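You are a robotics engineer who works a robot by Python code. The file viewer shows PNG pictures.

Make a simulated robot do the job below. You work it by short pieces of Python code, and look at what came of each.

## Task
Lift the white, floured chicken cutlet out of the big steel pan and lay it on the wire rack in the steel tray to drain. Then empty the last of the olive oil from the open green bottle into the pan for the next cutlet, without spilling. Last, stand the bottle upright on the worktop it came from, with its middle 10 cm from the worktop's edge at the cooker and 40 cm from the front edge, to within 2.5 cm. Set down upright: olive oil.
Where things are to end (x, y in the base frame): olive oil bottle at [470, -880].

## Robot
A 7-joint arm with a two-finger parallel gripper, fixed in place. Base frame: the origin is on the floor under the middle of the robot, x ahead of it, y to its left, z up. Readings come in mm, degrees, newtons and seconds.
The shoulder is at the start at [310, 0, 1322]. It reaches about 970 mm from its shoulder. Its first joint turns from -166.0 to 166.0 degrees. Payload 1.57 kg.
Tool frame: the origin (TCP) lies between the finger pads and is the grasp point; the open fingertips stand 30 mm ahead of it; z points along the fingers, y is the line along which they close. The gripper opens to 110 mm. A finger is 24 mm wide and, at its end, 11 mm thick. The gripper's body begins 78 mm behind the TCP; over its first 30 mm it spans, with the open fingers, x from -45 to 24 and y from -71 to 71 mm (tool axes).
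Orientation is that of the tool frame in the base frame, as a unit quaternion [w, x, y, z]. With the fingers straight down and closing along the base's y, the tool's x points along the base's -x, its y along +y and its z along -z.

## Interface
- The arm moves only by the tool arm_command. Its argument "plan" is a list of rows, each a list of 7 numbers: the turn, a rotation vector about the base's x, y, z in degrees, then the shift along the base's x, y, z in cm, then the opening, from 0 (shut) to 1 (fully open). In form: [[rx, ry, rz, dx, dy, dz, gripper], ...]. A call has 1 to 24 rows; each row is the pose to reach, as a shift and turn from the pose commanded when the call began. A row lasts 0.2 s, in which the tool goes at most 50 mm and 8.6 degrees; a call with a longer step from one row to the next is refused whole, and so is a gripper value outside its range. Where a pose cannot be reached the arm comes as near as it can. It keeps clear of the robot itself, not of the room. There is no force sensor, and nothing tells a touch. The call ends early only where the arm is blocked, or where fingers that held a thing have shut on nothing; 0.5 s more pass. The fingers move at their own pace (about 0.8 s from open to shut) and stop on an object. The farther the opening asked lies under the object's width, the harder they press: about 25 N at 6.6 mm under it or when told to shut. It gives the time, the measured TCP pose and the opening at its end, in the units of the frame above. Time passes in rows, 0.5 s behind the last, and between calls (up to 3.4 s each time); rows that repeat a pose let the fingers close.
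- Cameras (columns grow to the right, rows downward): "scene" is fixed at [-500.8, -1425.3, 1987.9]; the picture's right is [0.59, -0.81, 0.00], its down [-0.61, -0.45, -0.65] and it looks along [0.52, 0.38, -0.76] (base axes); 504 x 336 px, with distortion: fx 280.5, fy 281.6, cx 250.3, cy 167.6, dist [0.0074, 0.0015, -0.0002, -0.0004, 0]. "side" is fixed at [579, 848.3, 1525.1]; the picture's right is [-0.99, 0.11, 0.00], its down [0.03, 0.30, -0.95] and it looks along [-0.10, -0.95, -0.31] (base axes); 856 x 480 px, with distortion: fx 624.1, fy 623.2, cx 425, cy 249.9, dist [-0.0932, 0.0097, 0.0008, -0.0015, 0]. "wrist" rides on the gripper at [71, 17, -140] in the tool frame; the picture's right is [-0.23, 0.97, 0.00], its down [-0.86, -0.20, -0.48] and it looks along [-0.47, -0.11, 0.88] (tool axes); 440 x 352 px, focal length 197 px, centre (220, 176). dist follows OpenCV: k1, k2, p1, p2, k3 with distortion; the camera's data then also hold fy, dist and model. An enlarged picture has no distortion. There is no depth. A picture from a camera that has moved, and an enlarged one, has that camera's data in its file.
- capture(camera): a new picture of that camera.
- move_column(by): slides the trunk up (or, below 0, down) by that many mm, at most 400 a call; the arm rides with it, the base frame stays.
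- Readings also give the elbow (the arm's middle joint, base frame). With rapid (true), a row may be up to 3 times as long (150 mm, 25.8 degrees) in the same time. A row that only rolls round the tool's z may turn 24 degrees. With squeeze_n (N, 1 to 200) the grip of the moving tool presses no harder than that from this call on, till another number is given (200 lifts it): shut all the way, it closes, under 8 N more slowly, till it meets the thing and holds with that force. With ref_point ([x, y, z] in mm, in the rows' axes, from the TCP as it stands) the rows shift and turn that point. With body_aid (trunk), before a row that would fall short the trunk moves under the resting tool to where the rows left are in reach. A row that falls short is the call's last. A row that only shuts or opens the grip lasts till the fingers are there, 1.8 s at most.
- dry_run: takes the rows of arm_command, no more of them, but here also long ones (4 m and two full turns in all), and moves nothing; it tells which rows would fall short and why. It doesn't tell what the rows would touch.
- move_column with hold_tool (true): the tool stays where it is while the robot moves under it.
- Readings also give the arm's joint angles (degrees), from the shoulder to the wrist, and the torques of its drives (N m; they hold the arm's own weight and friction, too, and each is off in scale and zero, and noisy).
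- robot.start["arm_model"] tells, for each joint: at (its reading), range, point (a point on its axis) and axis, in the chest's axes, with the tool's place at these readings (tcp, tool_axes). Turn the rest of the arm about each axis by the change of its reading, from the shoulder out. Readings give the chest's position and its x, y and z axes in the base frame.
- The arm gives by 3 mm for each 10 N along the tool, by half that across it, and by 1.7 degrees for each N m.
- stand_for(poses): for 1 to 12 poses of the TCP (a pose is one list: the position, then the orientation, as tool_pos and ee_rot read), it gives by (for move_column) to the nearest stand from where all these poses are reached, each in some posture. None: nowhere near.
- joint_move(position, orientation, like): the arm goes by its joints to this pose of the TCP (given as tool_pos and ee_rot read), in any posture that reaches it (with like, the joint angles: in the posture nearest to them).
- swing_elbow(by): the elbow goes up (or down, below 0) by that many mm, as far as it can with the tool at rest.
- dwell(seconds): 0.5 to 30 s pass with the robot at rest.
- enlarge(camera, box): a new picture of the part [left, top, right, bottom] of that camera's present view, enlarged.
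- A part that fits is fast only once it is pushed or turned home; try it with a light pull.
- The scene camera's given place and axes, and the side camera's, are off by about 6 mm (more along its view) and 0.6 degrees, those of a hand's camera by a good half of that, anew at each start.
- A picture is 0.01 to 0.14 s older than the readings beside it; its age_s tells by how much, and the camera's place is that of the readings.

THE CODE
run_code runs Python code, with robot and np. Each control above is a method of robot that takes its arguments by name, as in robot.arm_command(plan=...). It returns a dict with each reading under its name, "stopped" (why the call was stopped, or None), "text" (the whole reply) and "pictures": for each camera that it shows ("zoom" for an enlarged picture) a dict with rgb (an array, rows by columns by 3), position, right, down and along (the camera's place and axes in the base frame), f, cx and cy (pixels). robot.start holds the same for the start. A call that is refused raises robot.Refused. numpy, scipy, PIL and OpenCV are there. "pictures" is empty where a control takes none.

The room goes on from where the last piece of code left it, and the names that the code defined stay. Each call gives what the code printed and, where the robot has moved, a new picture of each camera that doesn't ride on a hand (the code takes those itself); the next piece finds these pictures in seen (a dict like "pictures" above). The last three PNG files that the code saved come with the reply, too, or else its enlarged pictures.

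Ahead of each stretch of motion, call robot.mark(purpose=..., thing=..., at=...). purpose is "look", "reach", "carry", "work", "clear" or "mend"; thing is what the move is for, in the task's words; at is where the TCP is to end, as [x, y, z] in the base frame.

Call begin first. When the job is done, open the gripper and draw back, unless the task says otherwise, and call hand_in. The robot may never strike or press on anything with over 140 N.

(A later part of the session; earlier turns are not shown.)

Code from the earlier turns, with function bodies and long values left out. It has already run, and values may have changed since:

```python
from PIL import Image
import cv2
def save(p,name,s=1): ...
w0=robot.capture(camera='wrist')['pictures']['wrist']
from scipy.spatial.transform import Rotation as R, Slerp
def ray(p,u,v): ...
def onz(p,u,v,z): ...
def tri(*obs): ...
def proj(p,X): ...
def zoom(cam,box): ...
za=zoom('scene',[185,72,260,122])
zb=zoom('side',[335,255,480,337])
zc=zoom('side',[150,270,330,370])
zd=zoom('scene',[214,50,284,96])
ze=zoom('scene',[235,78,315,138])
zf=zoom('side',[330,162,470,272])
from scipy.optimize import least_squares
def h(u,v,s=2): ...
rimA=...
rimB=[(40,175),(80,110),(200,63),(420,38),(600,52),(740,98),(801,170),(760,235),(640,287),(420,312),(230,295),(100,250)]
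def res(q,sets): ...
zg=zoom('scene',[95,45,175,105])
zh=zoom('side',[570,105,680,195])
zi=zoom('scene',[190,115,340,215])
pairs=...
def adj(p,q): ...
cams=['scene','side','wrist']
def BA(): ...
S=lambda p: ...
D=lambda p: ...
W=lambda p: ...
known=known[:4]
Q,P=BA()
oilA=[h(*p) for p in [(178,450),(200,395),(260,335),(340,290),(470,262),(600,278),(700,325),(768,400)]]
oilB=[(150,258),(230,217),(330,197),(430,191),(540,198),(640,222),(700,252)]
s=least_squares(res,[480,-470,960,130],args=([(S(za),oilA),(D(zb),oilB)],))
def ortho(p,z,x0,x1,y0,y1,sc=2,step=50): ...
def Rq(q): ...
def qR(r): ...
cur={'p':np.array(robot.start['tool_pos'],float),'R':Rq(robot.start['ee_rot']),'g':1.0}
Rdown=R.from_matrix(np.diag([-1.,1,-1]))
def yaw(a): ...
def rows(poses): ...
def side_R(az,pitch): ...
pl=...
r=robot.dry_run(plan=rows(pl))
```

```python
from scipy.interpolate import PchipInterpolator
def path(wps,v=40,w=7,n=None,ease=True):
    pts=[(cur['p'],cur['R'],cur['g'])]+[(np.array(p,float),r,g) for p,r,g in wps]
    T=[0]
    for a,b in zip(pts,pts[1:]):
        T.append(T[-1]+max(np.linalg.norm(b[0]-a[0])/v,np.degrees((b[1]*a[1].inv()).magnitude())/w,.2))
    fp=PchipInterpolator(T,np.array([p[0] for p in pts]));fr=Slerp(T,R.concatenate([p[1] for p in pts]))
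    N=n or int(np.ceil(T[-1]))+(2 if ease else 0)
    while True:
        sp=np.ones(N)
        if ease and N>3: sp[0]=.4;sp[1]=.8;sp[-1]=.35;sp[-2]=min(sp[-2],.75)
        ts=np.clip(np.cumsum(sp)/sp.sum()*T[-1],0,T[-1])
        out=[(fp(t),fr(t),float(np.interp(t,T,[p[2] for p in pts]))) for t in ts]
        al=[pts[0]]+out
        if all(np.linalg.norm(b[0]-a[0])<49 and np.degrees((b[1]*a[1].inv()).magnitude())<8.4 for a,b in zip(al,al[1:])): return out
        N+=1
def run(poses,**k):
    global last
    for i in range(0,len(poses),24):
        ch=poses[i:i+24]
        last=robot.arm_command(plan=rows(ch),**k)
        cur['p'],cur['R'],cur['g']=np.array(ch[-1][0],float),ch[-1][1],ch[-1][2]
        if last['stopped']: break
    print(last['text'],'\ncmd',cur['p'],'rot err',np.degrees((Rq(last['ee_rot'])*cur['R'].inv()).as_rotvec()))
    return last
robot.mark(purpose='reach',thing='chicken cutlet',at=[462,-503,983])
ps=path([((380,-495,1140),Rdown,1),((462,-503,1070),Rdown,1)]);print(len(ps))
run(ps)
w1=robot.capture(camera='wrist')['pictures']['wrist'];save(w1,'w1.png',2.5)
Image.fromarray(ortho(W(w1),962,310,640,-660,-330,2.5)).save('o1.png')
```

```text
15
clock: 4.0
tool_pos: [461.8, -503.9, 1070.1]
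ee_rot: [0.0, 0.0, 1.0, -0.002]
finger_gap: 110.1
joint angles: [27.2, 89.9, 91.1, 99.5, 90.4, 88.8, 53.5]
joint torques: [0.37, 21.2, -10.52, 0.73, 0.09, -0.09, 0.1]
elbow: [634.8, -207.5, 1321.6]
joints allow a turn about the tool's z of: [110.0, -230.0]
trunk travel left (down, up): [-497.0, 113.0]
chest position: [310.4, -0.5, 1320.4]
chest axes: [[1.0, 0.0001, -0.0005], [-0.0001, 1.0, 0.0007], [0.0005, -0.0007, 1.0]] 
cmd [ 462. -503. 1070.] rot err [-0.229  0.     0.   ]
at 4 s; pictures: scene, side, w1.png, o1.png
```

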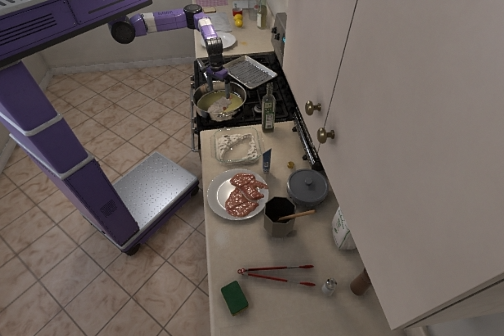

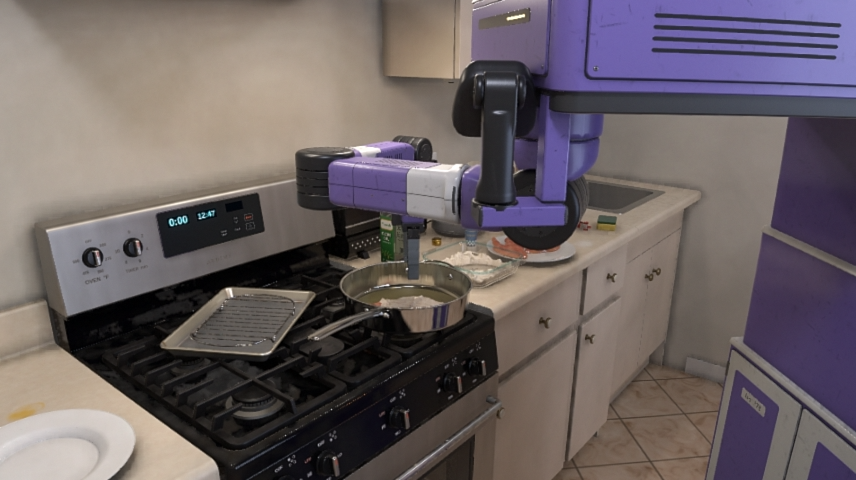

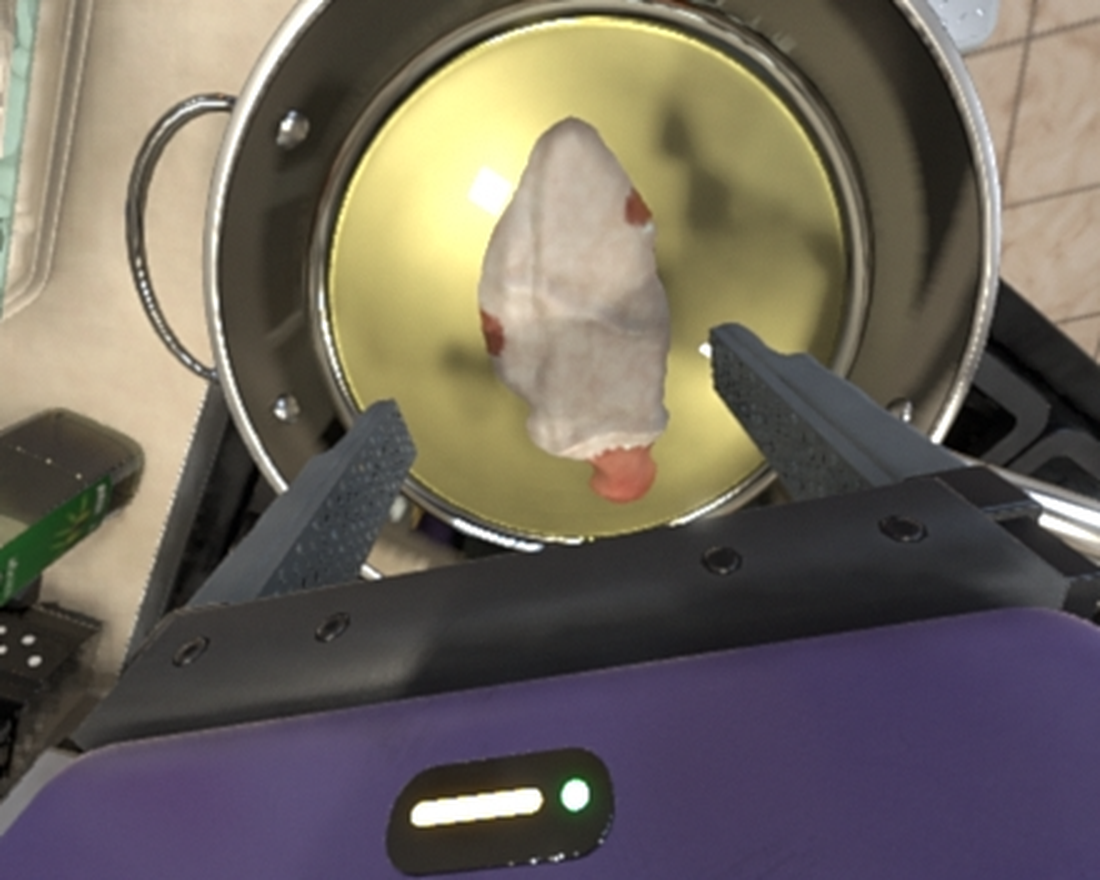

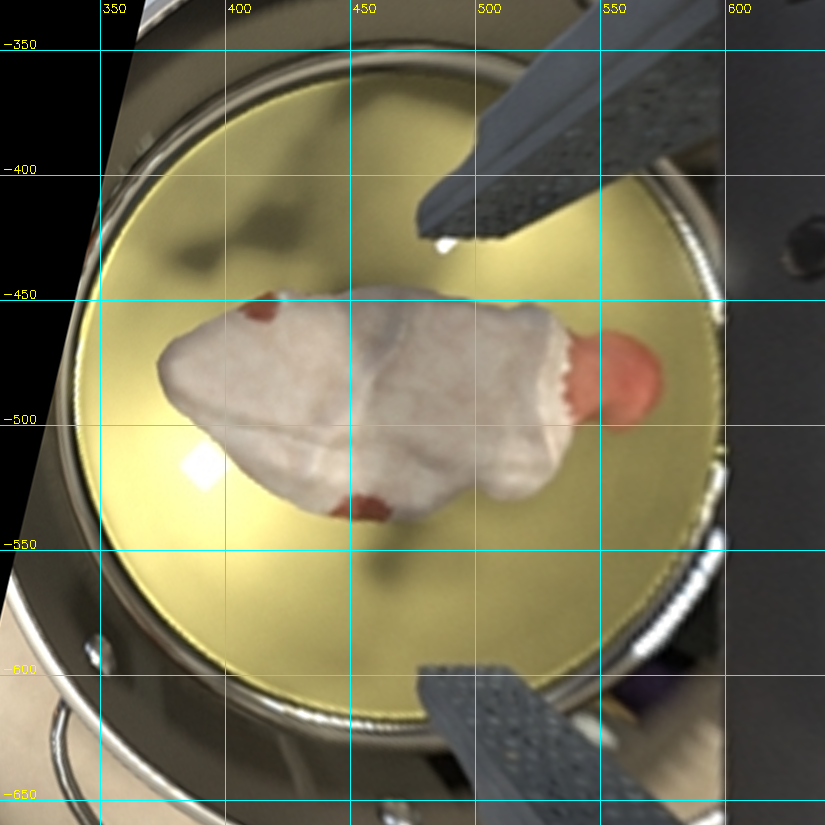

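```python
za2=zoom('scene',[185,72,260,122]); zb2=zoom('side',[335,235,480,317]); wz=zoom('wrist',[110,100,330,240])
save(za2,'za.png',2);save(zb2,'zb.png');save(wz,'wz.png',2.5)
tp=np.array(last['tool_pos']);Rt=Rq(last['ee_rot'])
tips=tp+Rt.apply([[12,-55,30],[-12,-55,30],[12,55,30],[-12,55,30],[0,-65,30],[0,65,30]])
print(tips);print(proj(S(za2),tips)*2+.5);print(proj(D(zb2),tips));print(proj(wz,tips)*2.5+.75)
```

```text
[[ 449.8   -559.02  1040.32 ]
 [ 473.8   -559.02  1040.32 ]
 [ 449.8   -449.02  1039.88 ]
 [ 473.8   -449.02  1039.88 ]
 [ 461.8   -569.019 1040.36 ]
 [ 461.8   -439.021 1039.84 ]]
[[540.863 355.955]
 [577.575 327.319]
 [339.745 263.446]
 [377.054 236.282]
 [578.09  350.17 ]
 [340.741 241.708]]
[[466.388 164.555]
 [408.397 166.538]
 [492.734 258.121]
 [430.462 260.42 ]
 [435.382 157.666]
 [464.007 268.488]]
[[249.104 384.077]
 [293.928 492.372]
 [839.743 251.863]
 [851.509 375.229]
 [223.572 450.353]
 [901.786 303.35 ]]
at 4 s; pictures: za.png, zb.png, wz.png
```

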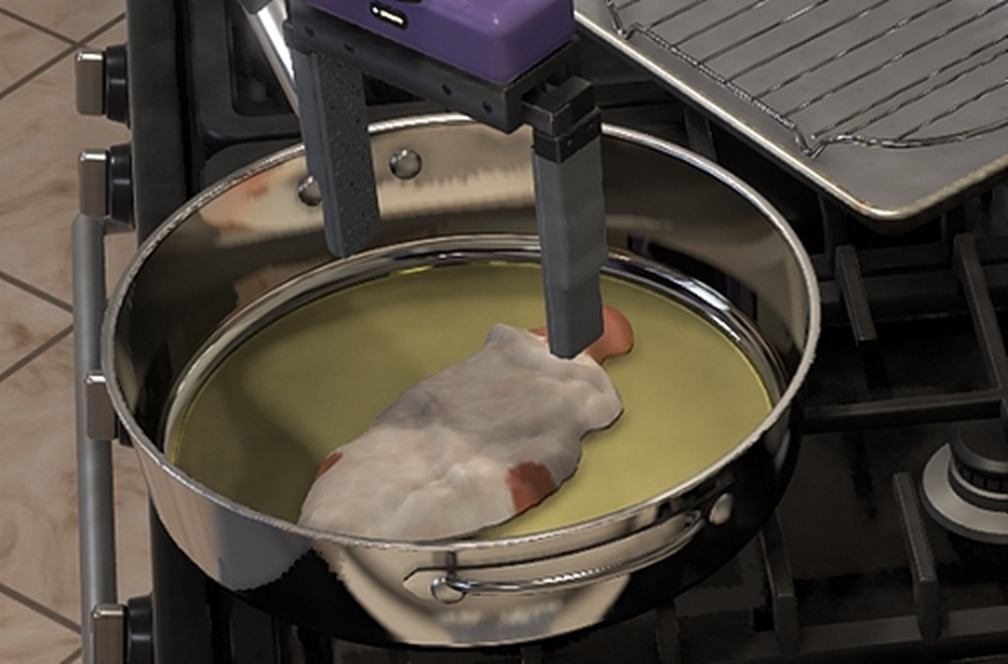

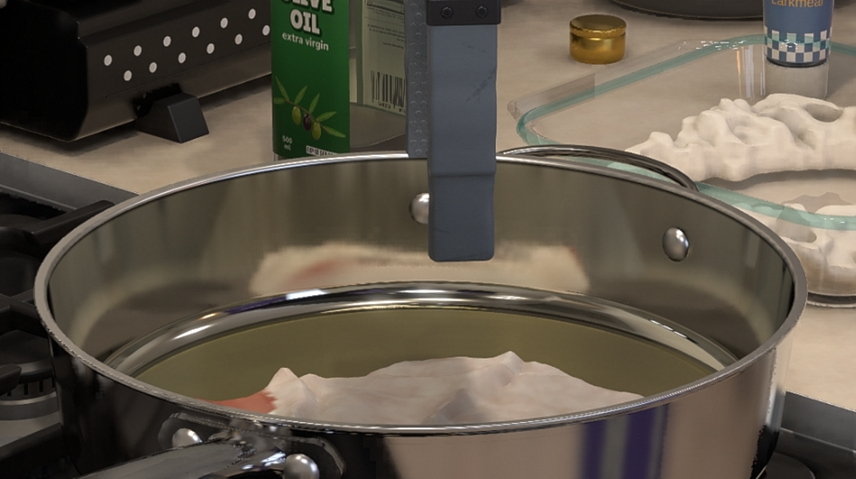

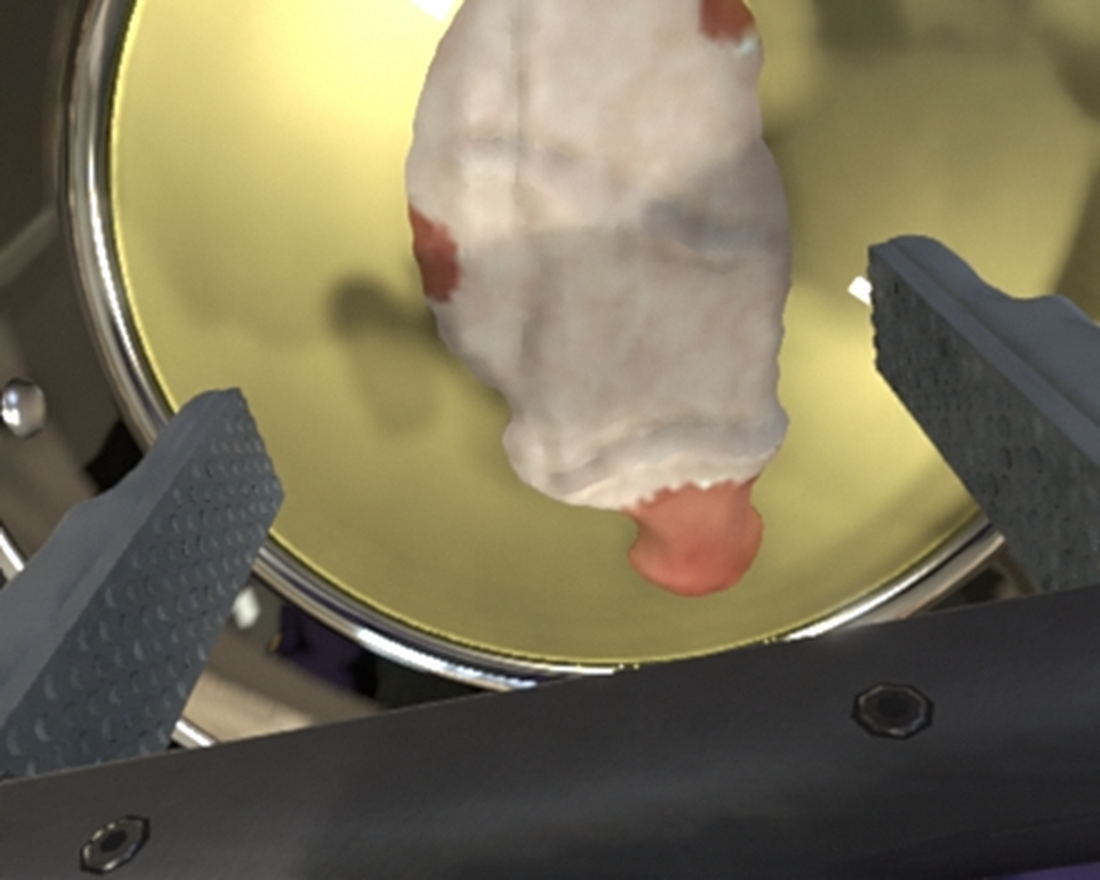

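```python
T=lambda *v: tp+Rt.apply(v)
h5=lambda u,v:h(u,v,2.5)
known=[('scene',zg,h(386.5,488),(20.2,-366.6,1264.7)),('scene',zg,h(591,599),(20.2,-489.6,1264.7)),
('side',zh,(320.5,371.5),(20.2,-480.6,1264.7)),('side',zh,(435,428.5),(20.2,-357.6,1264.7)),
('scene',za2,h(361,244),T(0,57,30)),('scene',za2,h(586,346),T(0,-66,30)),('side',zb2,(461,261),T(0,66,30)),('side',zb2,(408,159),T(-12,-57,30)),
('wrist',wz,h5(262,442),T(0,-57,30)),('wrist',wz,h5(872,308),T(0,57,30))]
pairs['tube']=pairs['tube'][:2]
pairs['riv1']=[('side',zb,(426,91)),('wrist',w1,h5(286,407))]
pairs['riv2']=[('side',zb,(676,127)),('wrist',w1,h5(292,128))]
pairs['riv3']=[('scene',za,h(313,190)),('wrist',w1,h5(901,412))]
pairs['spot']=[('scene',za,h(509,472)),('wrist',wz,h5(412,207))]
rimW=[h5(*p) for p in [(296,15),(243,110),(211,250),(218,370),(272,480),(945,430),(980,340),(993,220),(970,100),(920,10)]]
oilW=[h5(*p) for p in [(329,280),(345,185),(410,90),(500,33),(600,15),(700,40),(790,115),(840,215),(836,330),(750,470),(660,522),(560,537),(450,501),(362,405)]]
circ={'rim':([('scene',za,rimA),('side',zb,rimB),('wrist',w1,rimW)],[475,-493,1016,151]),'oil':([('scene',za,oilA),('side',zb,oilB),('wrist',w1,oilW)],[474,-493,953,129])}
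def BA():
    names=list(pairs)
    x0=np.concatenate([np.zeros(18)]+[tri(*[(p,*uv) for c,p,uv in pairs[n]])[0] for n in names]+[c[1] for c in circ.values()])
    k0=18+3*len(names)
    def f(x):
        Q={c:x[6*i:6*i+6] for i,c in enumerate(cams)};r=[]
        for c in cams:
            k=.6 if c=='wrist' else 1
            r+=list(Q[c]/np.array([.4,.4,.4,4,4,8])/k)
        def e(c,p,uv,X):
            sg={'scene':.0008,'side':.0006,'wrist':.005}[c]*p['f']
            return list((proj(adj(p,Q[c]),X)[0]-uv)/sg)
        for c,p,uv,X in known: r+=e(c,p,uv,X)
        for i,n in enumerate(names):
            for c,p,uv in pairs[n]: r+=e(c,p,uv,x[18+3*i:21+3*i])
        for i,(ob,_) in enumerate(circ.values()):
            r+=list(np.array(res(x[k0+4*i:k0+4*i+4],[(adj(p,Q[c]),pts) for c,p,pts in ob]))/1.8)
        return np.array(r)
    s=least_squares(f,x0,loss='soft_l1',x_scale='jac',max_nfev=40)
    Q={c:s.x[6*i:6*i+6] for i,c in enumerate(cams)}
    P={n:s.x[18+3*i:21+3*i] for i,n in enumerate(names)}
    print(Q);print(np.round(s.fun,1))
    for n in P: print(n,P[n].round(1))
    print(s.x[k0:].reshape(-1,4))
    return Q,P
Q,P=BA()
Image.fromarray(np.hstack([ortho(W(w1),962,350,600,-580,-410,2.5,25),ortho(S(za),958,350,600,-580,-410,2.5,25)])).save('o1.png')
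```

```text
{'scene': array([-0.505, -0.213,  0.321,  3.274,  0.587,  8.63 ]), 'side': array([-0.12 ,  0.205, -0.296,  0.959, -2.497, -7.826]), 'wrist': array([-0.045, -0.177, -0.119, -0.932, -0.477,  8.343])}
[ -1.3  -0.5   0.8   0.8   0.1   1.1  -0.3   0.5  -0.7   0.2  -0.6  -1.   -0.2  -0.7  -0.5  -0.4  -0.2   1.7   0.   -0.7   1.6   0.   -0.7  -0.5
   1.    0.2   0.1   0.6   0.1   0.7   0.7   0.9  -0.6  -0.5  -0.9  -0.    1.9  -0.   -0.1   0.1  -0.1  -0.1   0.2  -0.3   0.2   0.2  -0.1   0.1
  -0.   -0.1   0.   -0.1   0.    0.   -0.3   0.4  -0.2  -0.2  -0.1   0.2  -0.1  -0.1  -0.2   0.3  -0.1  -0.1   0.2  -0.3   0.1   0.1  -0.1   0.2
  -0.1  -0.1   0.1  -0.2   0.2   0.1  -0.1   0.2   0.    0.1   0.1   1.2   0.3  -0.3   0.4   0.3  -0.3   0.3  -0.5  -0.3   2.3 -12.7   1.    0.6
   0.1   0.   -0.    0.1  -0.5   0.   -0.   -0.3  -0.6   0.1  -0.2   0.3  -1.8   0.5  -0.3   1.4   0.2   0.3  -0.9   0.3  -0.3  -1.    0.1  -0.4
  -0.3   0.2  -0.2  -0.1   0.    0.1  -1.5  -0.4  -0.5   1.    0.2  -0.4   0.5   0.2  -0.    0.1   0.7   0.3   0.3  -0.3   0.1  -0.4  -0.5   1.
   0.6   0.9   0.2  -0.2  -0.1  -0.2  -0.3  -0.5  -0.7   0.7   1.6  -0.4  -1.6   0.4  -2.    0.2  -0.1  -0.1   0.4   0.1  -0.7  -0.1   0.6   0.3
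   0.2   0.3  -0.   -0.4   0.5   0.   -0.1   0.2   1.2   0.4  -0.9]
mouth [ 482.1 -817.7 1214.1]
t1 [ 690.8 -553.4  971.1]
t2 [ 906.7 -604.7  971.4]
t3 [ 978.1 -296.3  970.1]
t4 [ 762.4 -247.6  968.7]
f1 [ 735.4 -479.   948.1]
f2 [ 763.8 -341.8  947.9]
f3 [ 933.2 -376.2  950.7]
f4 [ 906.4 -513.2  948.3]
tf [ 548.8 -938.8  926.8]
cap [  331.2 -1055.1   946.4]
knob [  242.2 -1190.1  1009.9]
tube [ 259.8 -982.1 1071.1]
cutpk [ 528.7 -464.3  987.4]
riv1 [ 460.1 -633.6  991.8]
riv2 [ 358.5 -577.7  992.3]
riv3 [ 525.6 -354.6  995.5]
spot [ 442.1 -534.8  972.5]
[[ 473.864 -490.467 1014.217  150.792]
 [ 472.289 -490.951  949.903  130.947]]
at 4 s; pictures: o1.png
```

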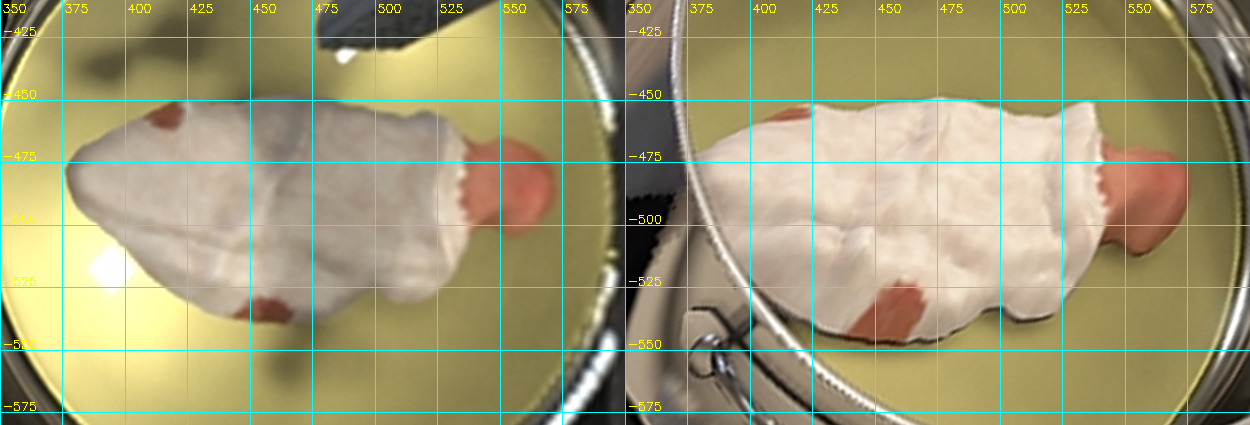

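```python
robot.mark(purpose='reach',thing='chicken cutlet',at=[467,-494,980])
ps=path([((467,-493.5,1025),Rdown,1),((467,-493.5,980),Rdown,1)],v=22)
ps+=[(ps[-1][0],Rdown,0)]
run(ps,squeeze_n=15)
w2=robot.capture(camera='wrist')['pictures']['wrist'];save(w2,'w1.png',2)
save(zoom('scene',[185,72,260,122]),'za.png',2)
```

```text
clock: 9.2
tool_pos: [465.9, -493.7, 980.0]
ee_rot: [-0.002, -0.002, 1.0, -0.001]
finger_gap: 46.8
joint angles: [25.7, 82.8, 97.7, 99.4, 98.3, 83.3, 53.8]
joint torques: [-0.04, 20.25, -9.7, 1.34, 0.01, -0.02, 0.09]
elbow: [634.7, -197.5, 1269.4]
joints allow a turn about the tool's z of: [110.0, -240.0]
trunk travel left (down, up): [-497.0, 113.0]
chest position: [310.9, -2.1, 1318.2]
chest axes: [[1.0, 0.0, -0.0005], [0.0, 1.0, 0.0006], [0.0005, -0.0006, 1.0]] 
cmd [ 467.  -493.5  980. ] rot err [-0.115  0.229  0.229]
at 10 s; pictures: scene, side, w1.png, za.png
```

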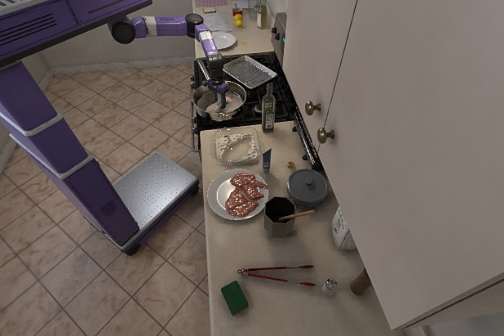

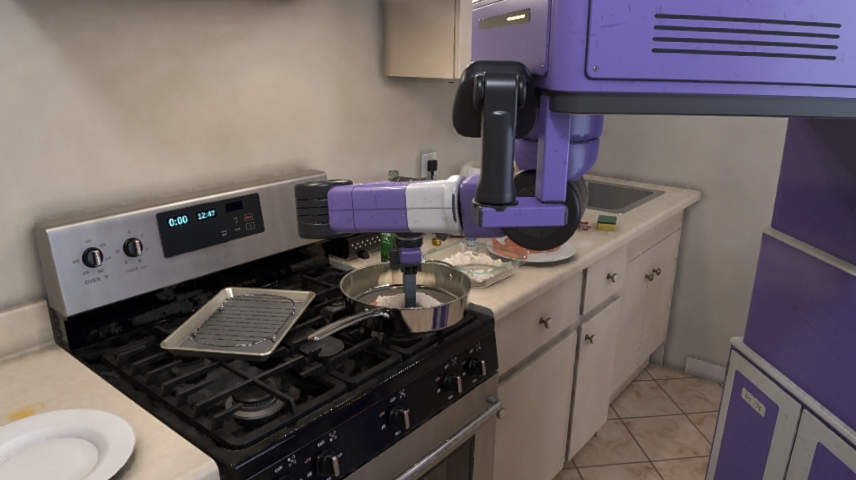

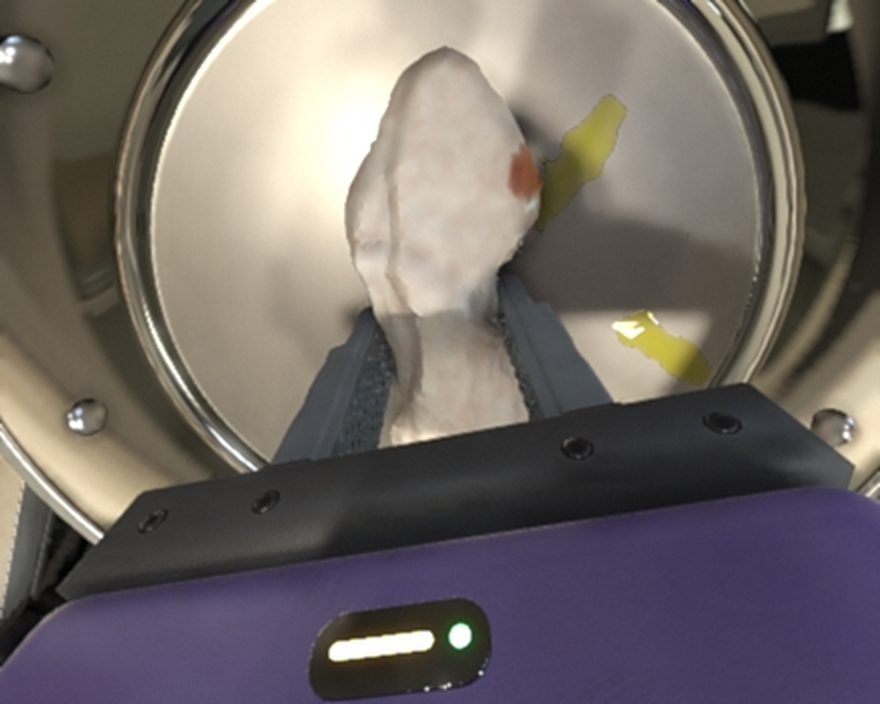

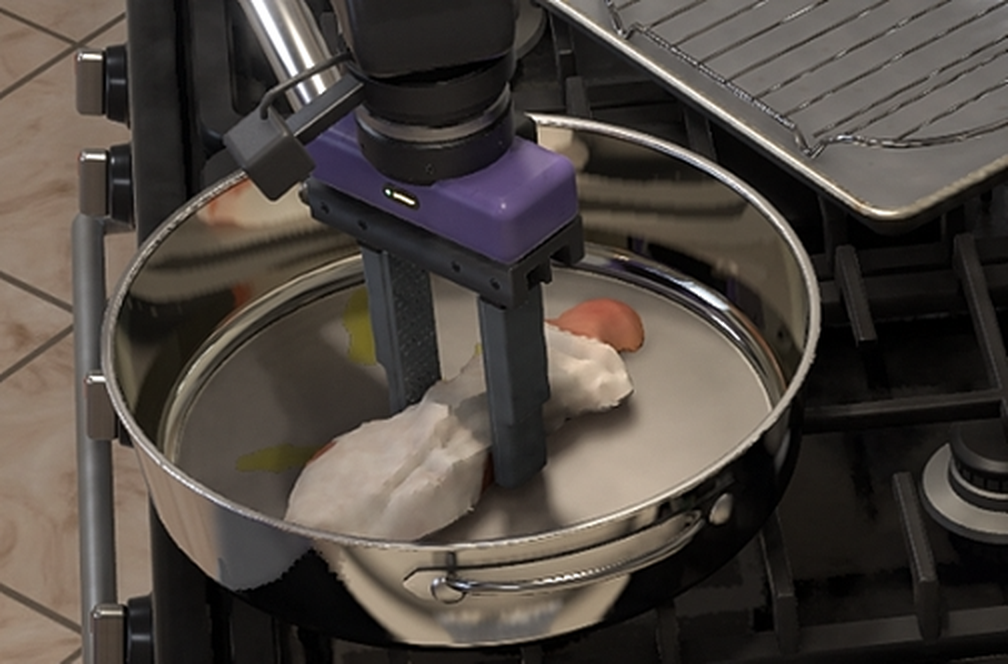

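```python
robot.mark(purpose='carry',thing='chicken cutlet',at=[835,-433,1003])
ps=path([((470,-493.5,1105),Rdown,0)],v=24)
run(ps)
w2=robot.capture(camera='wrist')['pictures']['wrist'];save(w2,'w1.png',2)
za3=zoom('scene',[185,66,260,116]);save(za3,'za.png',2);zb3=zoom('side',[335,225,480,307]);save(zb3,'zb.png')
```

```text
clock: 11.7
tool_pos: [470.3, -492.5, 1105.0]
ee_rot: [0.002, -0.002, 1.0, -0.002]
finger_gap: 36.8
joint angles: [25.0, 92.8, 88.3, 101.4, 87.1, 91.0, 53.3]
joint torques: [-0.56, 21.22, -11.14, 0.8, -0.02, -0.12, 0.09]
elbow: [641.0, -196.2, 1340.6]
joints allow a turn about the tool's z of: [110.0, -230.0]
trunk travel left (down, up): [-497.0, 113.0]
chest position: [311.0, -2.3, 1318.1]
chest axes: [[1.0, 0.0, -0.0006], [0.0, 1.0, 0.0007], [0.0006, -0.0007, 1.0]] 
cmd [ 470.  -493.5 1105. ] rot err [-0.229 -0.229  0.229]
at 12 s; pictures: scene, side, w1.png, za.png, zb.png
```

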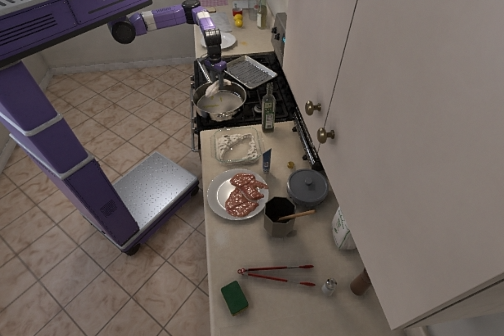

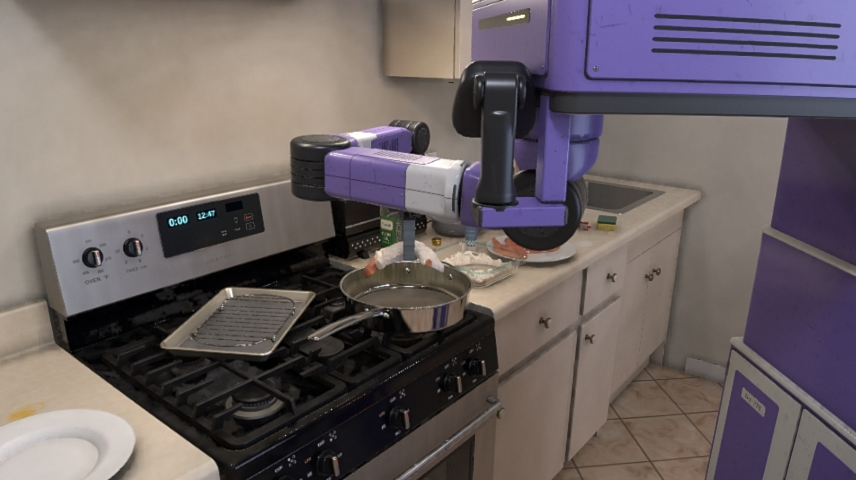

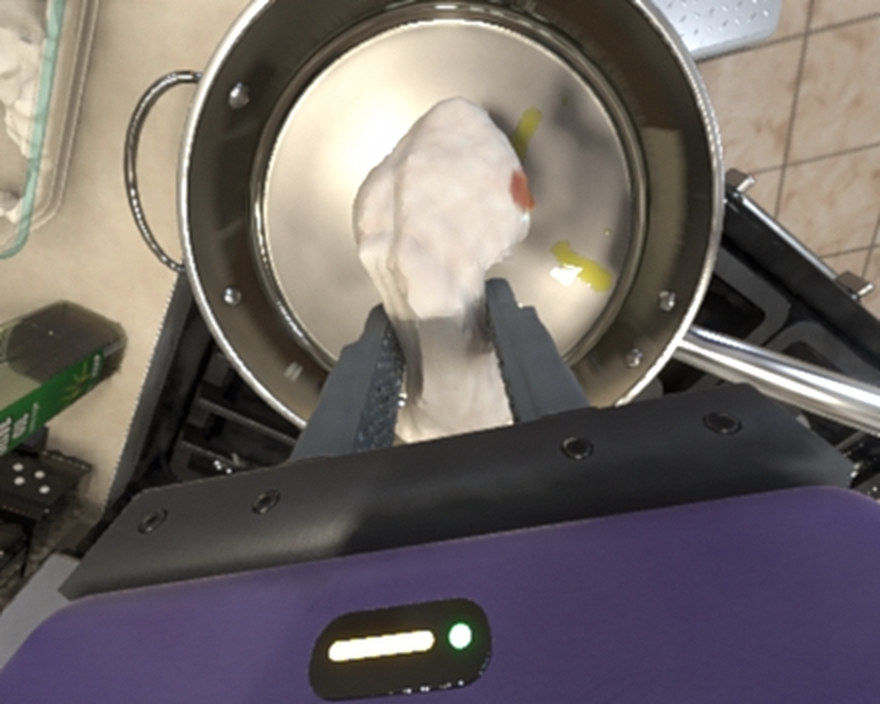

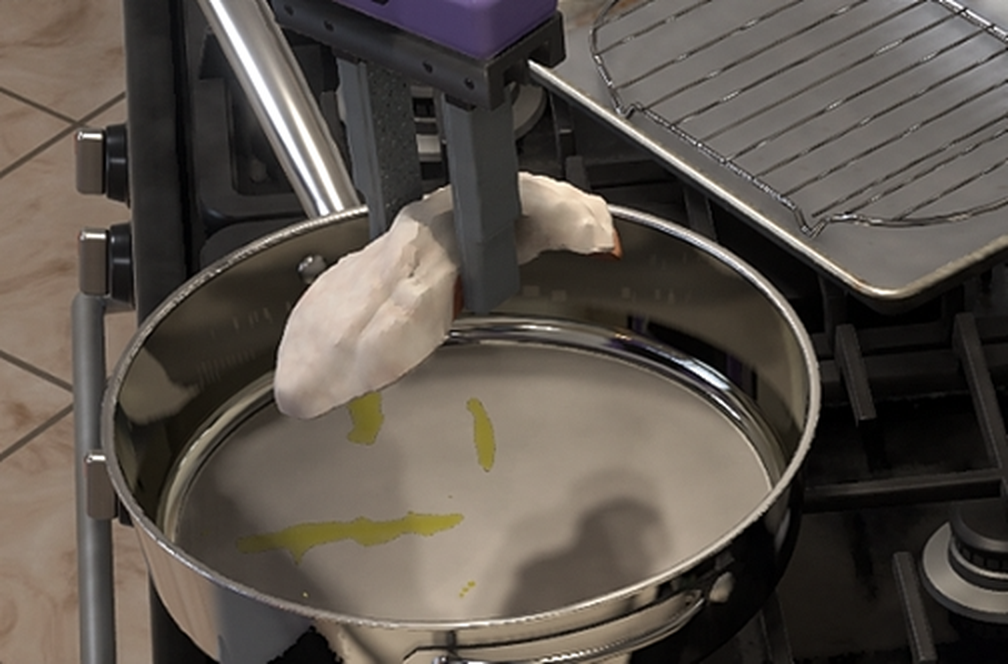

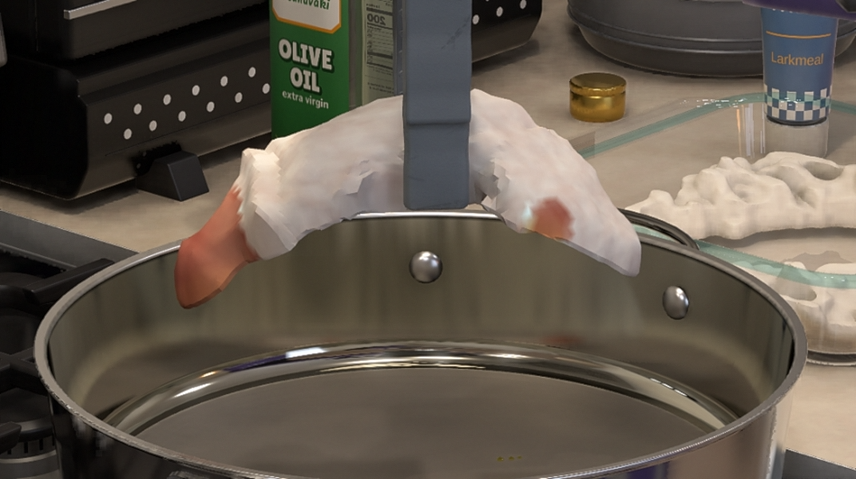

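```python
Rr=yaw(70)*Rdown
ps=path([((600,-480,1125),yaw(25)*Rdown,0),((780,-440,1105),yaw(62)*Rdown,0),((835,-424,1062),Rr,0)],v=32,w=6);print(len(ps))
run(ps)
w3=robot.capture(camera='wrist')['pictures']['wrist']
Image.fromarray(ortho(W(w3),968,670,1000,-630,-230,2)).save('o1.png')
zd2=zoom('scene',[214,50,284,96]);save(zd2,'za.png',2);zc2=zoom('side',[150,260,330,360]);save(zc2,'zb.png')
```

```text
15
clock: 16.3
tool_pos: [835.9, -426.4, 1061.8]
ee_rot: [0.002, -0.574, 0.819, -0.003]
finger_gap: 33.1
joint angles: [13.2, 89.2, 91.7, 55.3, 90.0, 87.9, 41.5]
joint torques: [0.85, 27.97, -8.78, 0.68, 0.13, -0.04, 0.02]
elbow: [673.9, -124.7, 1315.8]
joints allow a turn about the tool's z of: [130.0, -210.0]
trunk travel left (down, up): [-497.0, 113.0]
chest position: [311.1, -0.5, 1322.4]
chest axes: [[1.0, 0.0, -0.0008], [0.0, 1.0, 0.0005], [0.0008, -0.0005, 1.0]] 
cmd [ 835. -424. 1062.] rot err [-0.15  -0.385  0.05 ]
at 16 s; pictures: scene, side, o1.png, za.png, zb.png
```

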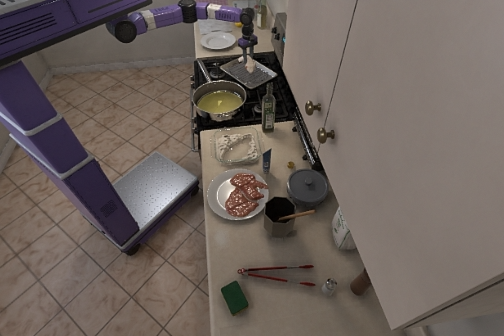

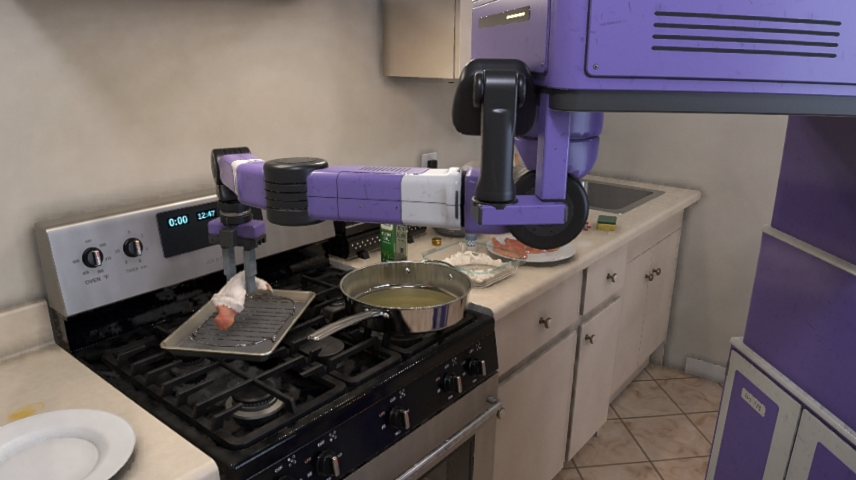

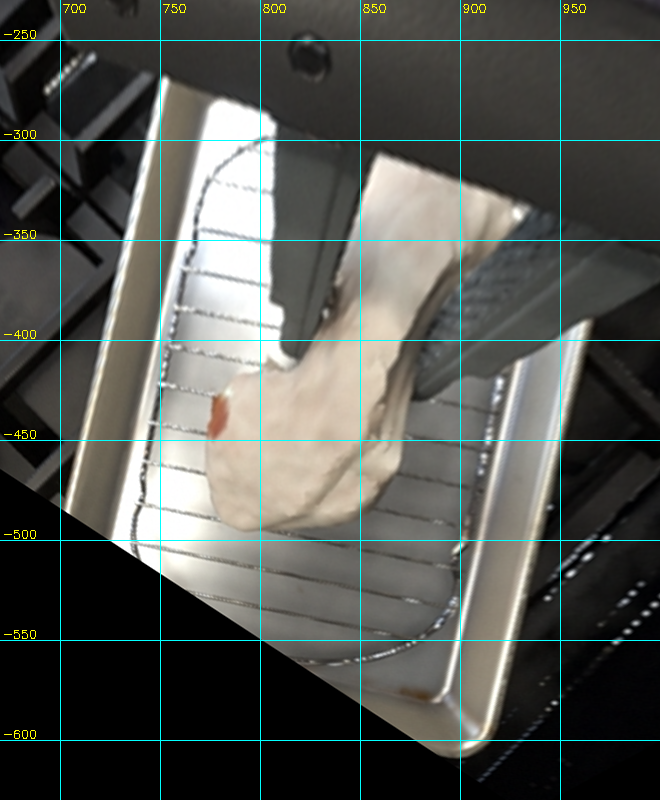

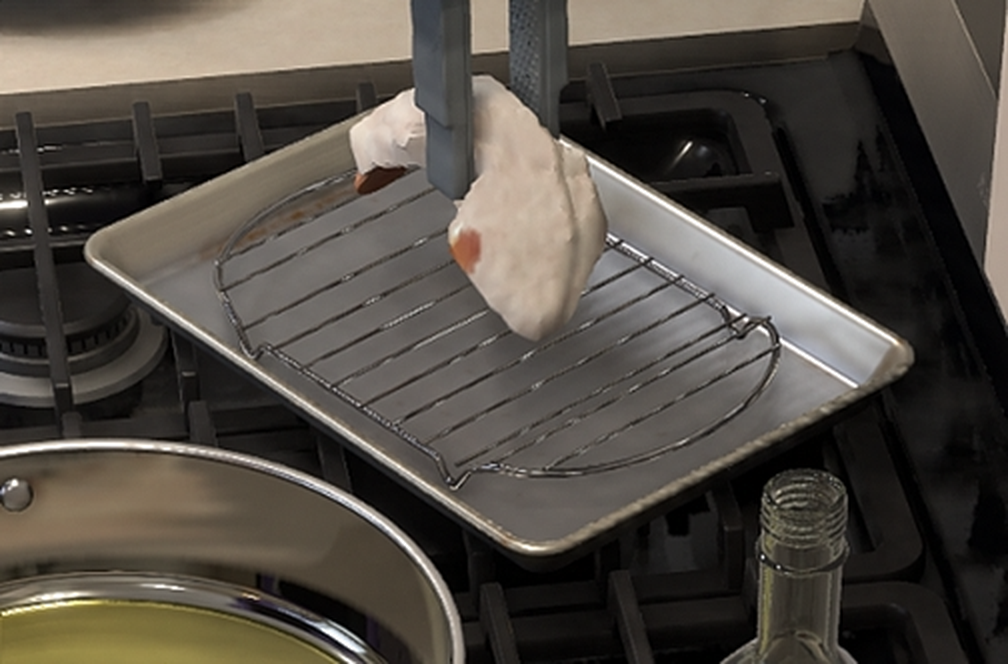

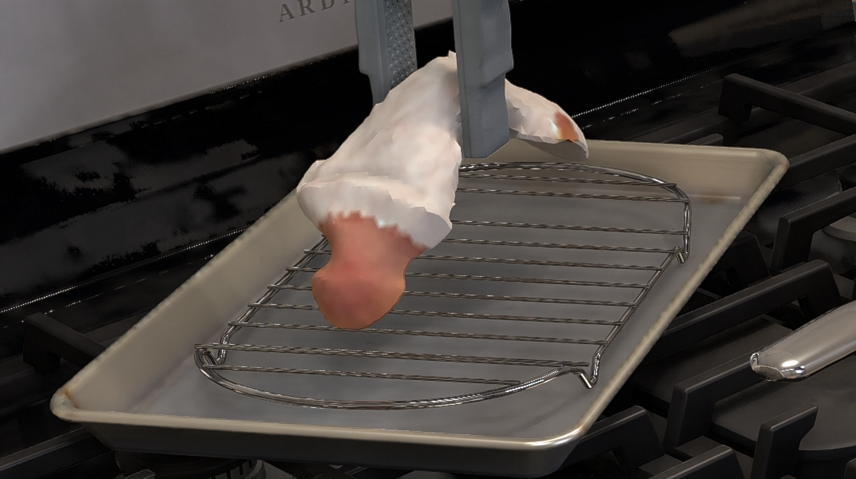

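```python
rc=np.mean([P[k] for k in ('f1','f2','f3','f4')],0);ax=np.array([np.cos(np.radians(78.6)),np.sin(np.radians(78.6)),0]);print(rc)
for n,o in {'white':[(S(zd2),*h(535,340)),(D(zc2),584,157)],'pink':[(S(zd2),*h(378,188)),(D(zc2),352,329)],'w90':[(S(zd),*h(495,159)),(D(zc),196,299)],'w-90':[(S(zd),*h(772,318)),(D(zc),364,139)],'w50':[(S(zd),*h(563,206)),(D(zc),229,277)]}.items():
    X,e=tri(*o);print(n,X,e,(X-rc)@ax)
print((np.array(last['tool_pos'])-rc)@ax)
```

```text
[ 834.73  -427.535  948.778]
white [ 781.4 -489.5 1000.1] [0.5, 0.5] -71.28366773530074
pink [ 864.1 -338.5  982.6] [0.8, 0.8] 93.08354168193301
w90 [ 935.2 -353.8  969.9] [0.3, 0.3] 92.13882961117653
w-90 [ 898.2 -537.1  969.6] [0.4, 0.4] -94.85819829101277
w50 [ 932.1 -395.8  961. ] [0.6, 0.6] 50.35470252188892
1.3437684339923086
at 16 s; pictures: none, as the robot has not moved
```

```python
p0=cur['p'].copy()
def at(s,z): q=p0+ax*s+np.array([4,0,0]); q[2]=z; return q
robot.mark(purpose='carry',thing='chicken cutlet',at=list(map(float,at(-6,997))))
ps=[(at(s,z),Rr,0) for s,z in [(7,1057),(8,1048),(2,1037),(-5,1026),(-6,1014),(-6,1004),(-6,997)]]
ps+=[(at(-6,997),Rr,1)]
run(ps)
w3=robot.capture(camera='wrist')['pictures']['wrist'];save(w3,'w1.png',2)
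zd2=zoom('scene',[214,50,284,96]);save(zd2,'za.png',2);zc2=zoom('side',[150,260,330,360]);save(zc2,'zb.png')
```

```text
clock: 18.4
tool_pos: [835.9, -431.6, 997.9]
ee_rot: [0.001, -0.574, 0.819, -0.001]
finger_gap: 109.8
joint angles: [15.7, 84.3, 94.0, 50.3, 92.1, 83.2, 43.6]
joint torques: [-0.21, 27.8, -7.4, 1.13, 0.15, -0.07, 0.13]
elbow: [662.7, -139.5, 1283.7]
joints allow a turn about the tool's z of: [120.0, -210.0]
trunk travel left (down, up): [-497.0, 113.0]
chest position: [311.1, -0.5, 1322.5]
chest axes: [[1.0, 0.0, -0.0007], [0.0, 1.0, 0.0005], [0.0007, -0.0005, 1.0]] 
cmd [ 837.814 -429.882  997.   ] rot err [-0.028 -0.16   0.05 ]
at 19 s; pictures: scene, side, w1.png, za.png, zb.png
```

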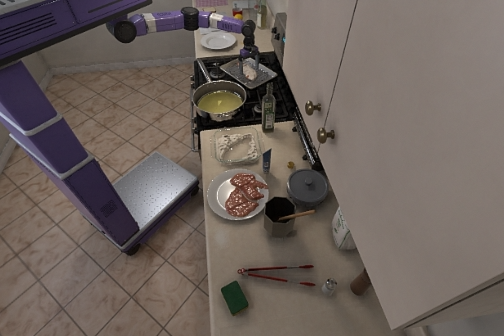

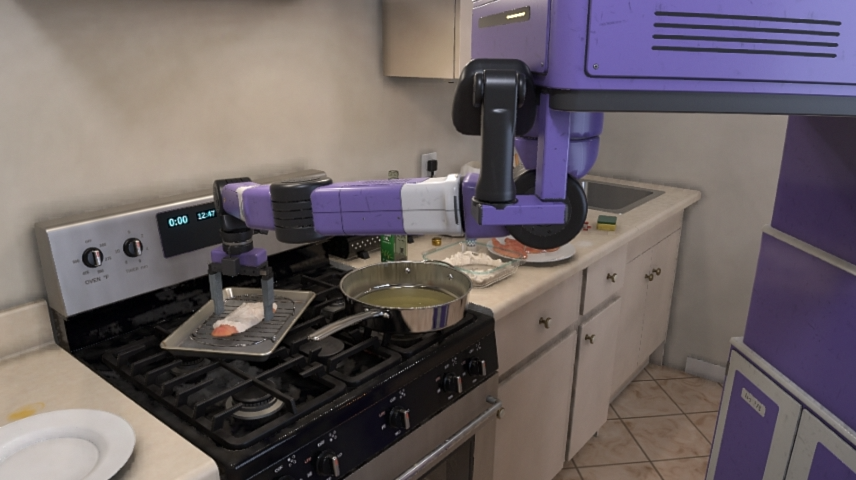

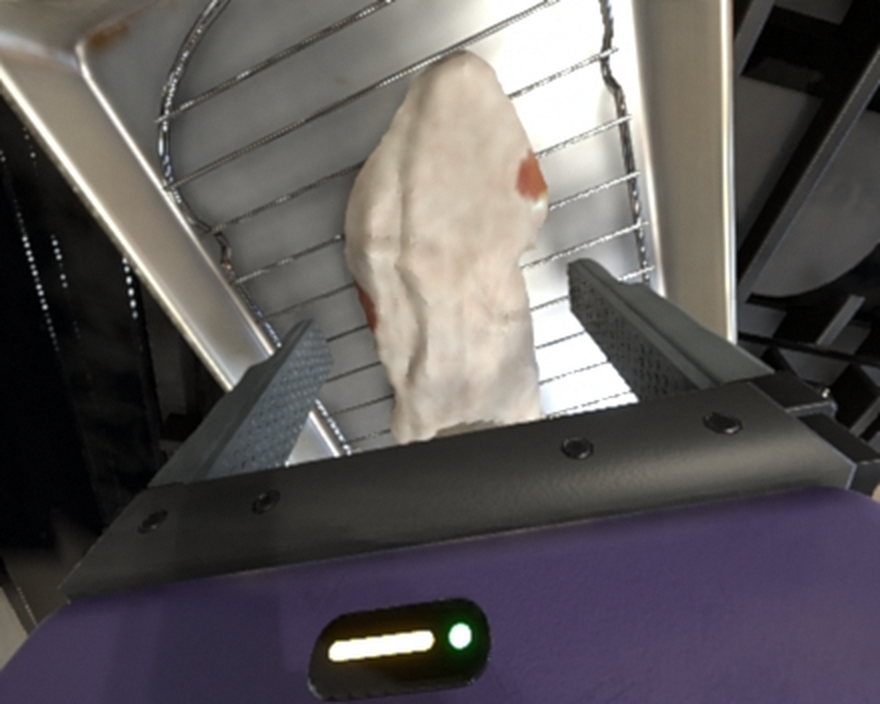

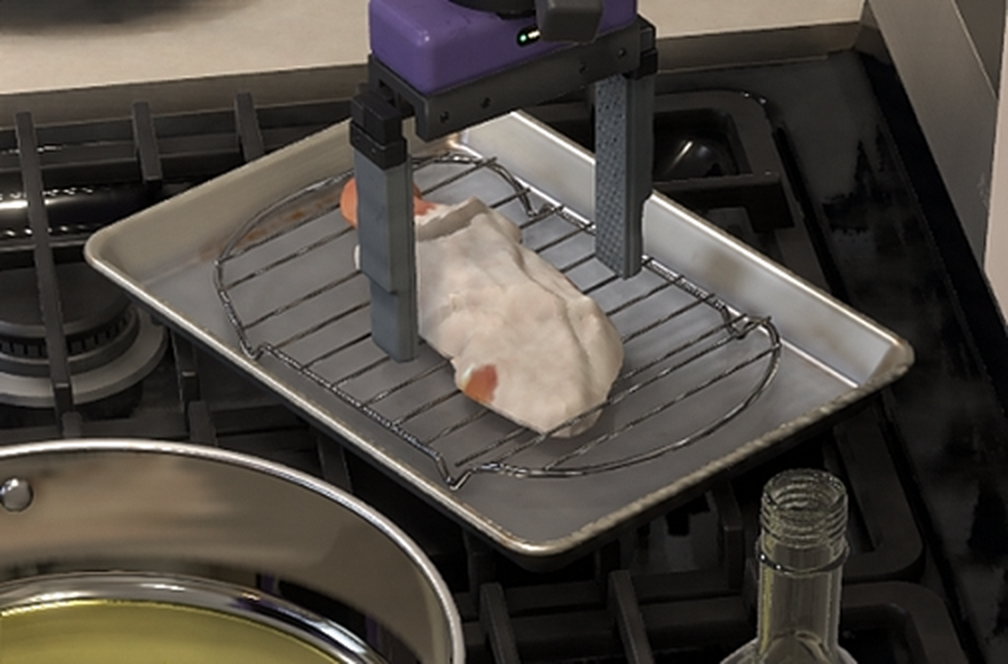

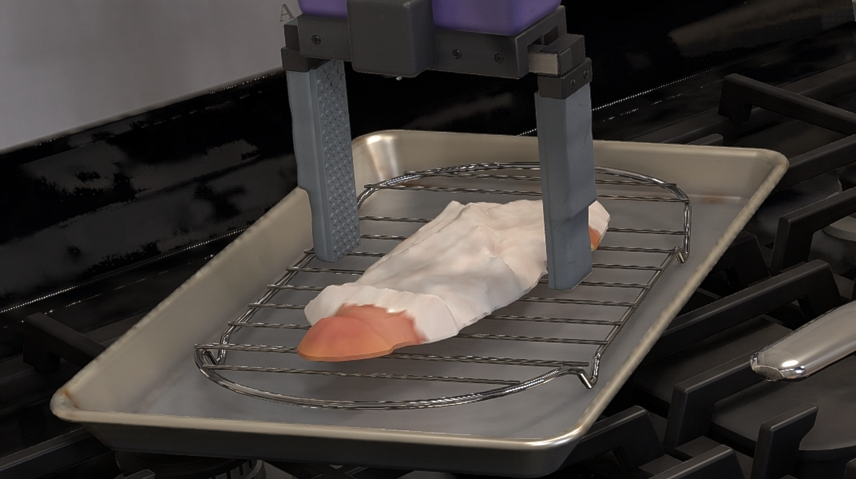

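```python
# nutrition label corners, seen from outside (scene) and through the glass (side)
for n,o in {'lab TL':[(S(ze),*h(404,397)),(D(zf),*h(903,541))],'lab TR':[(S(ze),*h(486,392)),(D(zf),*h(822,520))],'lab BR':[(S(ze),*h(477,551)),(D(zf),*h(826,787))]}.items(): print(n,tri(*o))
for z in (1065,):
    a,b=onz(S(ze),*h(404,397),z),onz(S(ze),*h(486,392),z);print(a,b,np.degrees(np.arctan2(*(b-a)[1::-1])))
a,b=onz(S(ze),*h(398,557),962),onz(S(ze),*h(477,551),962);print(a,b,np.degrees(np.arctan2(*(b-a)[1::-1])))
B=P['mouth'].copy()
def onaxis(p,u,v,c):
    o,d=ray(p,u,v);t=((c[:2]-o[:2])@d[:2])/(d[:2]@d[:2]);X=o+t*d;return X,np.linalg.norm(X[:2]-c[:2])
for uv in [(685,370),(920,370),(757,265),(845,265),(692,850),(921,850),(860,825)]: print(uv,onaxis(D(zf),*h(*uv),B))
for uv in [(362,300),(509,300),(355,540),(493,540)]: print(uv,onaxis(S(ze),*h(*uv),B))
sc0=robot.start['pictures']['scene'];sd0=robot.start['pictures']['side']
Image.fromarray(np.hstack([ortho(W(w2),950,400,580,-920,-740,3,25),ortho(W(w1),950,400,580,-920,-740,3,25)])).save('o1.png')
zk=zoom('side',[340,0,520,110]);save(zk,'zb.png');zl=zoom('scene',[230,0,400,160]);save(zl,'za.png',2)
```

```text
lab TL (array([ 449.8, -824.6, 1062. ]), [0.1, 0.1])
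lab TR (array([ 474.3, -852.9, 1062. ]), [0.1, 0.1])
lab BR (array([ 472.9, -855.7,  968.6]), [0.8, 0.8])
[ 446.607 -826.544 1065.   ] [ 471.266 -854.78  1065.   ] -48.86914565304406
[ 452.414 -823.662  962.   ] [ 478.144 -852.079  962.   ] -47.839770955877675
(685, 370) (array([ 519.375, -819.035, 1121.495]), np.float64(37.28320061216195))
(920, 370) (array([ 444.993, -814.74 , 1121.034]), np.float64(37.24127663879293))
(757, 265) (array([ 496.179, -818.408, 1155.188]), np.float64(14.080324413006009))
(845, 265) (array([ 468.483, -816.815, 1155.043]), np.float64(13.662430101758156))
(692, 850) (array([ 519.681, -819.039,  960.75 ]), np.float64(37.58906721378039))
(921, 850) (array([ 445.11 , -814.752,  959.922]), np.float64(37.123877176863026))
(860, 825) (array([ 464.909, -816.542,  968.539]), np.float64(17.245934329089206))
(362, 300) (array([ 464.084, -790.463, 1092.033]), np.float64(32.67672961806754))
(509, 300) (array([ 499.097, -846.912, 1095.545]), np.float64(33.777430580755315))
(355, 540) (array([ 464.293, -790.761,  946.877]), np.float64(32.312802124134485))
(493, 540) (array([ 499.667, -847.966,  951.166]), np.float64(34.97481405999365))
at 19 s; pictures: o1.png, zb.png, za.png
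```

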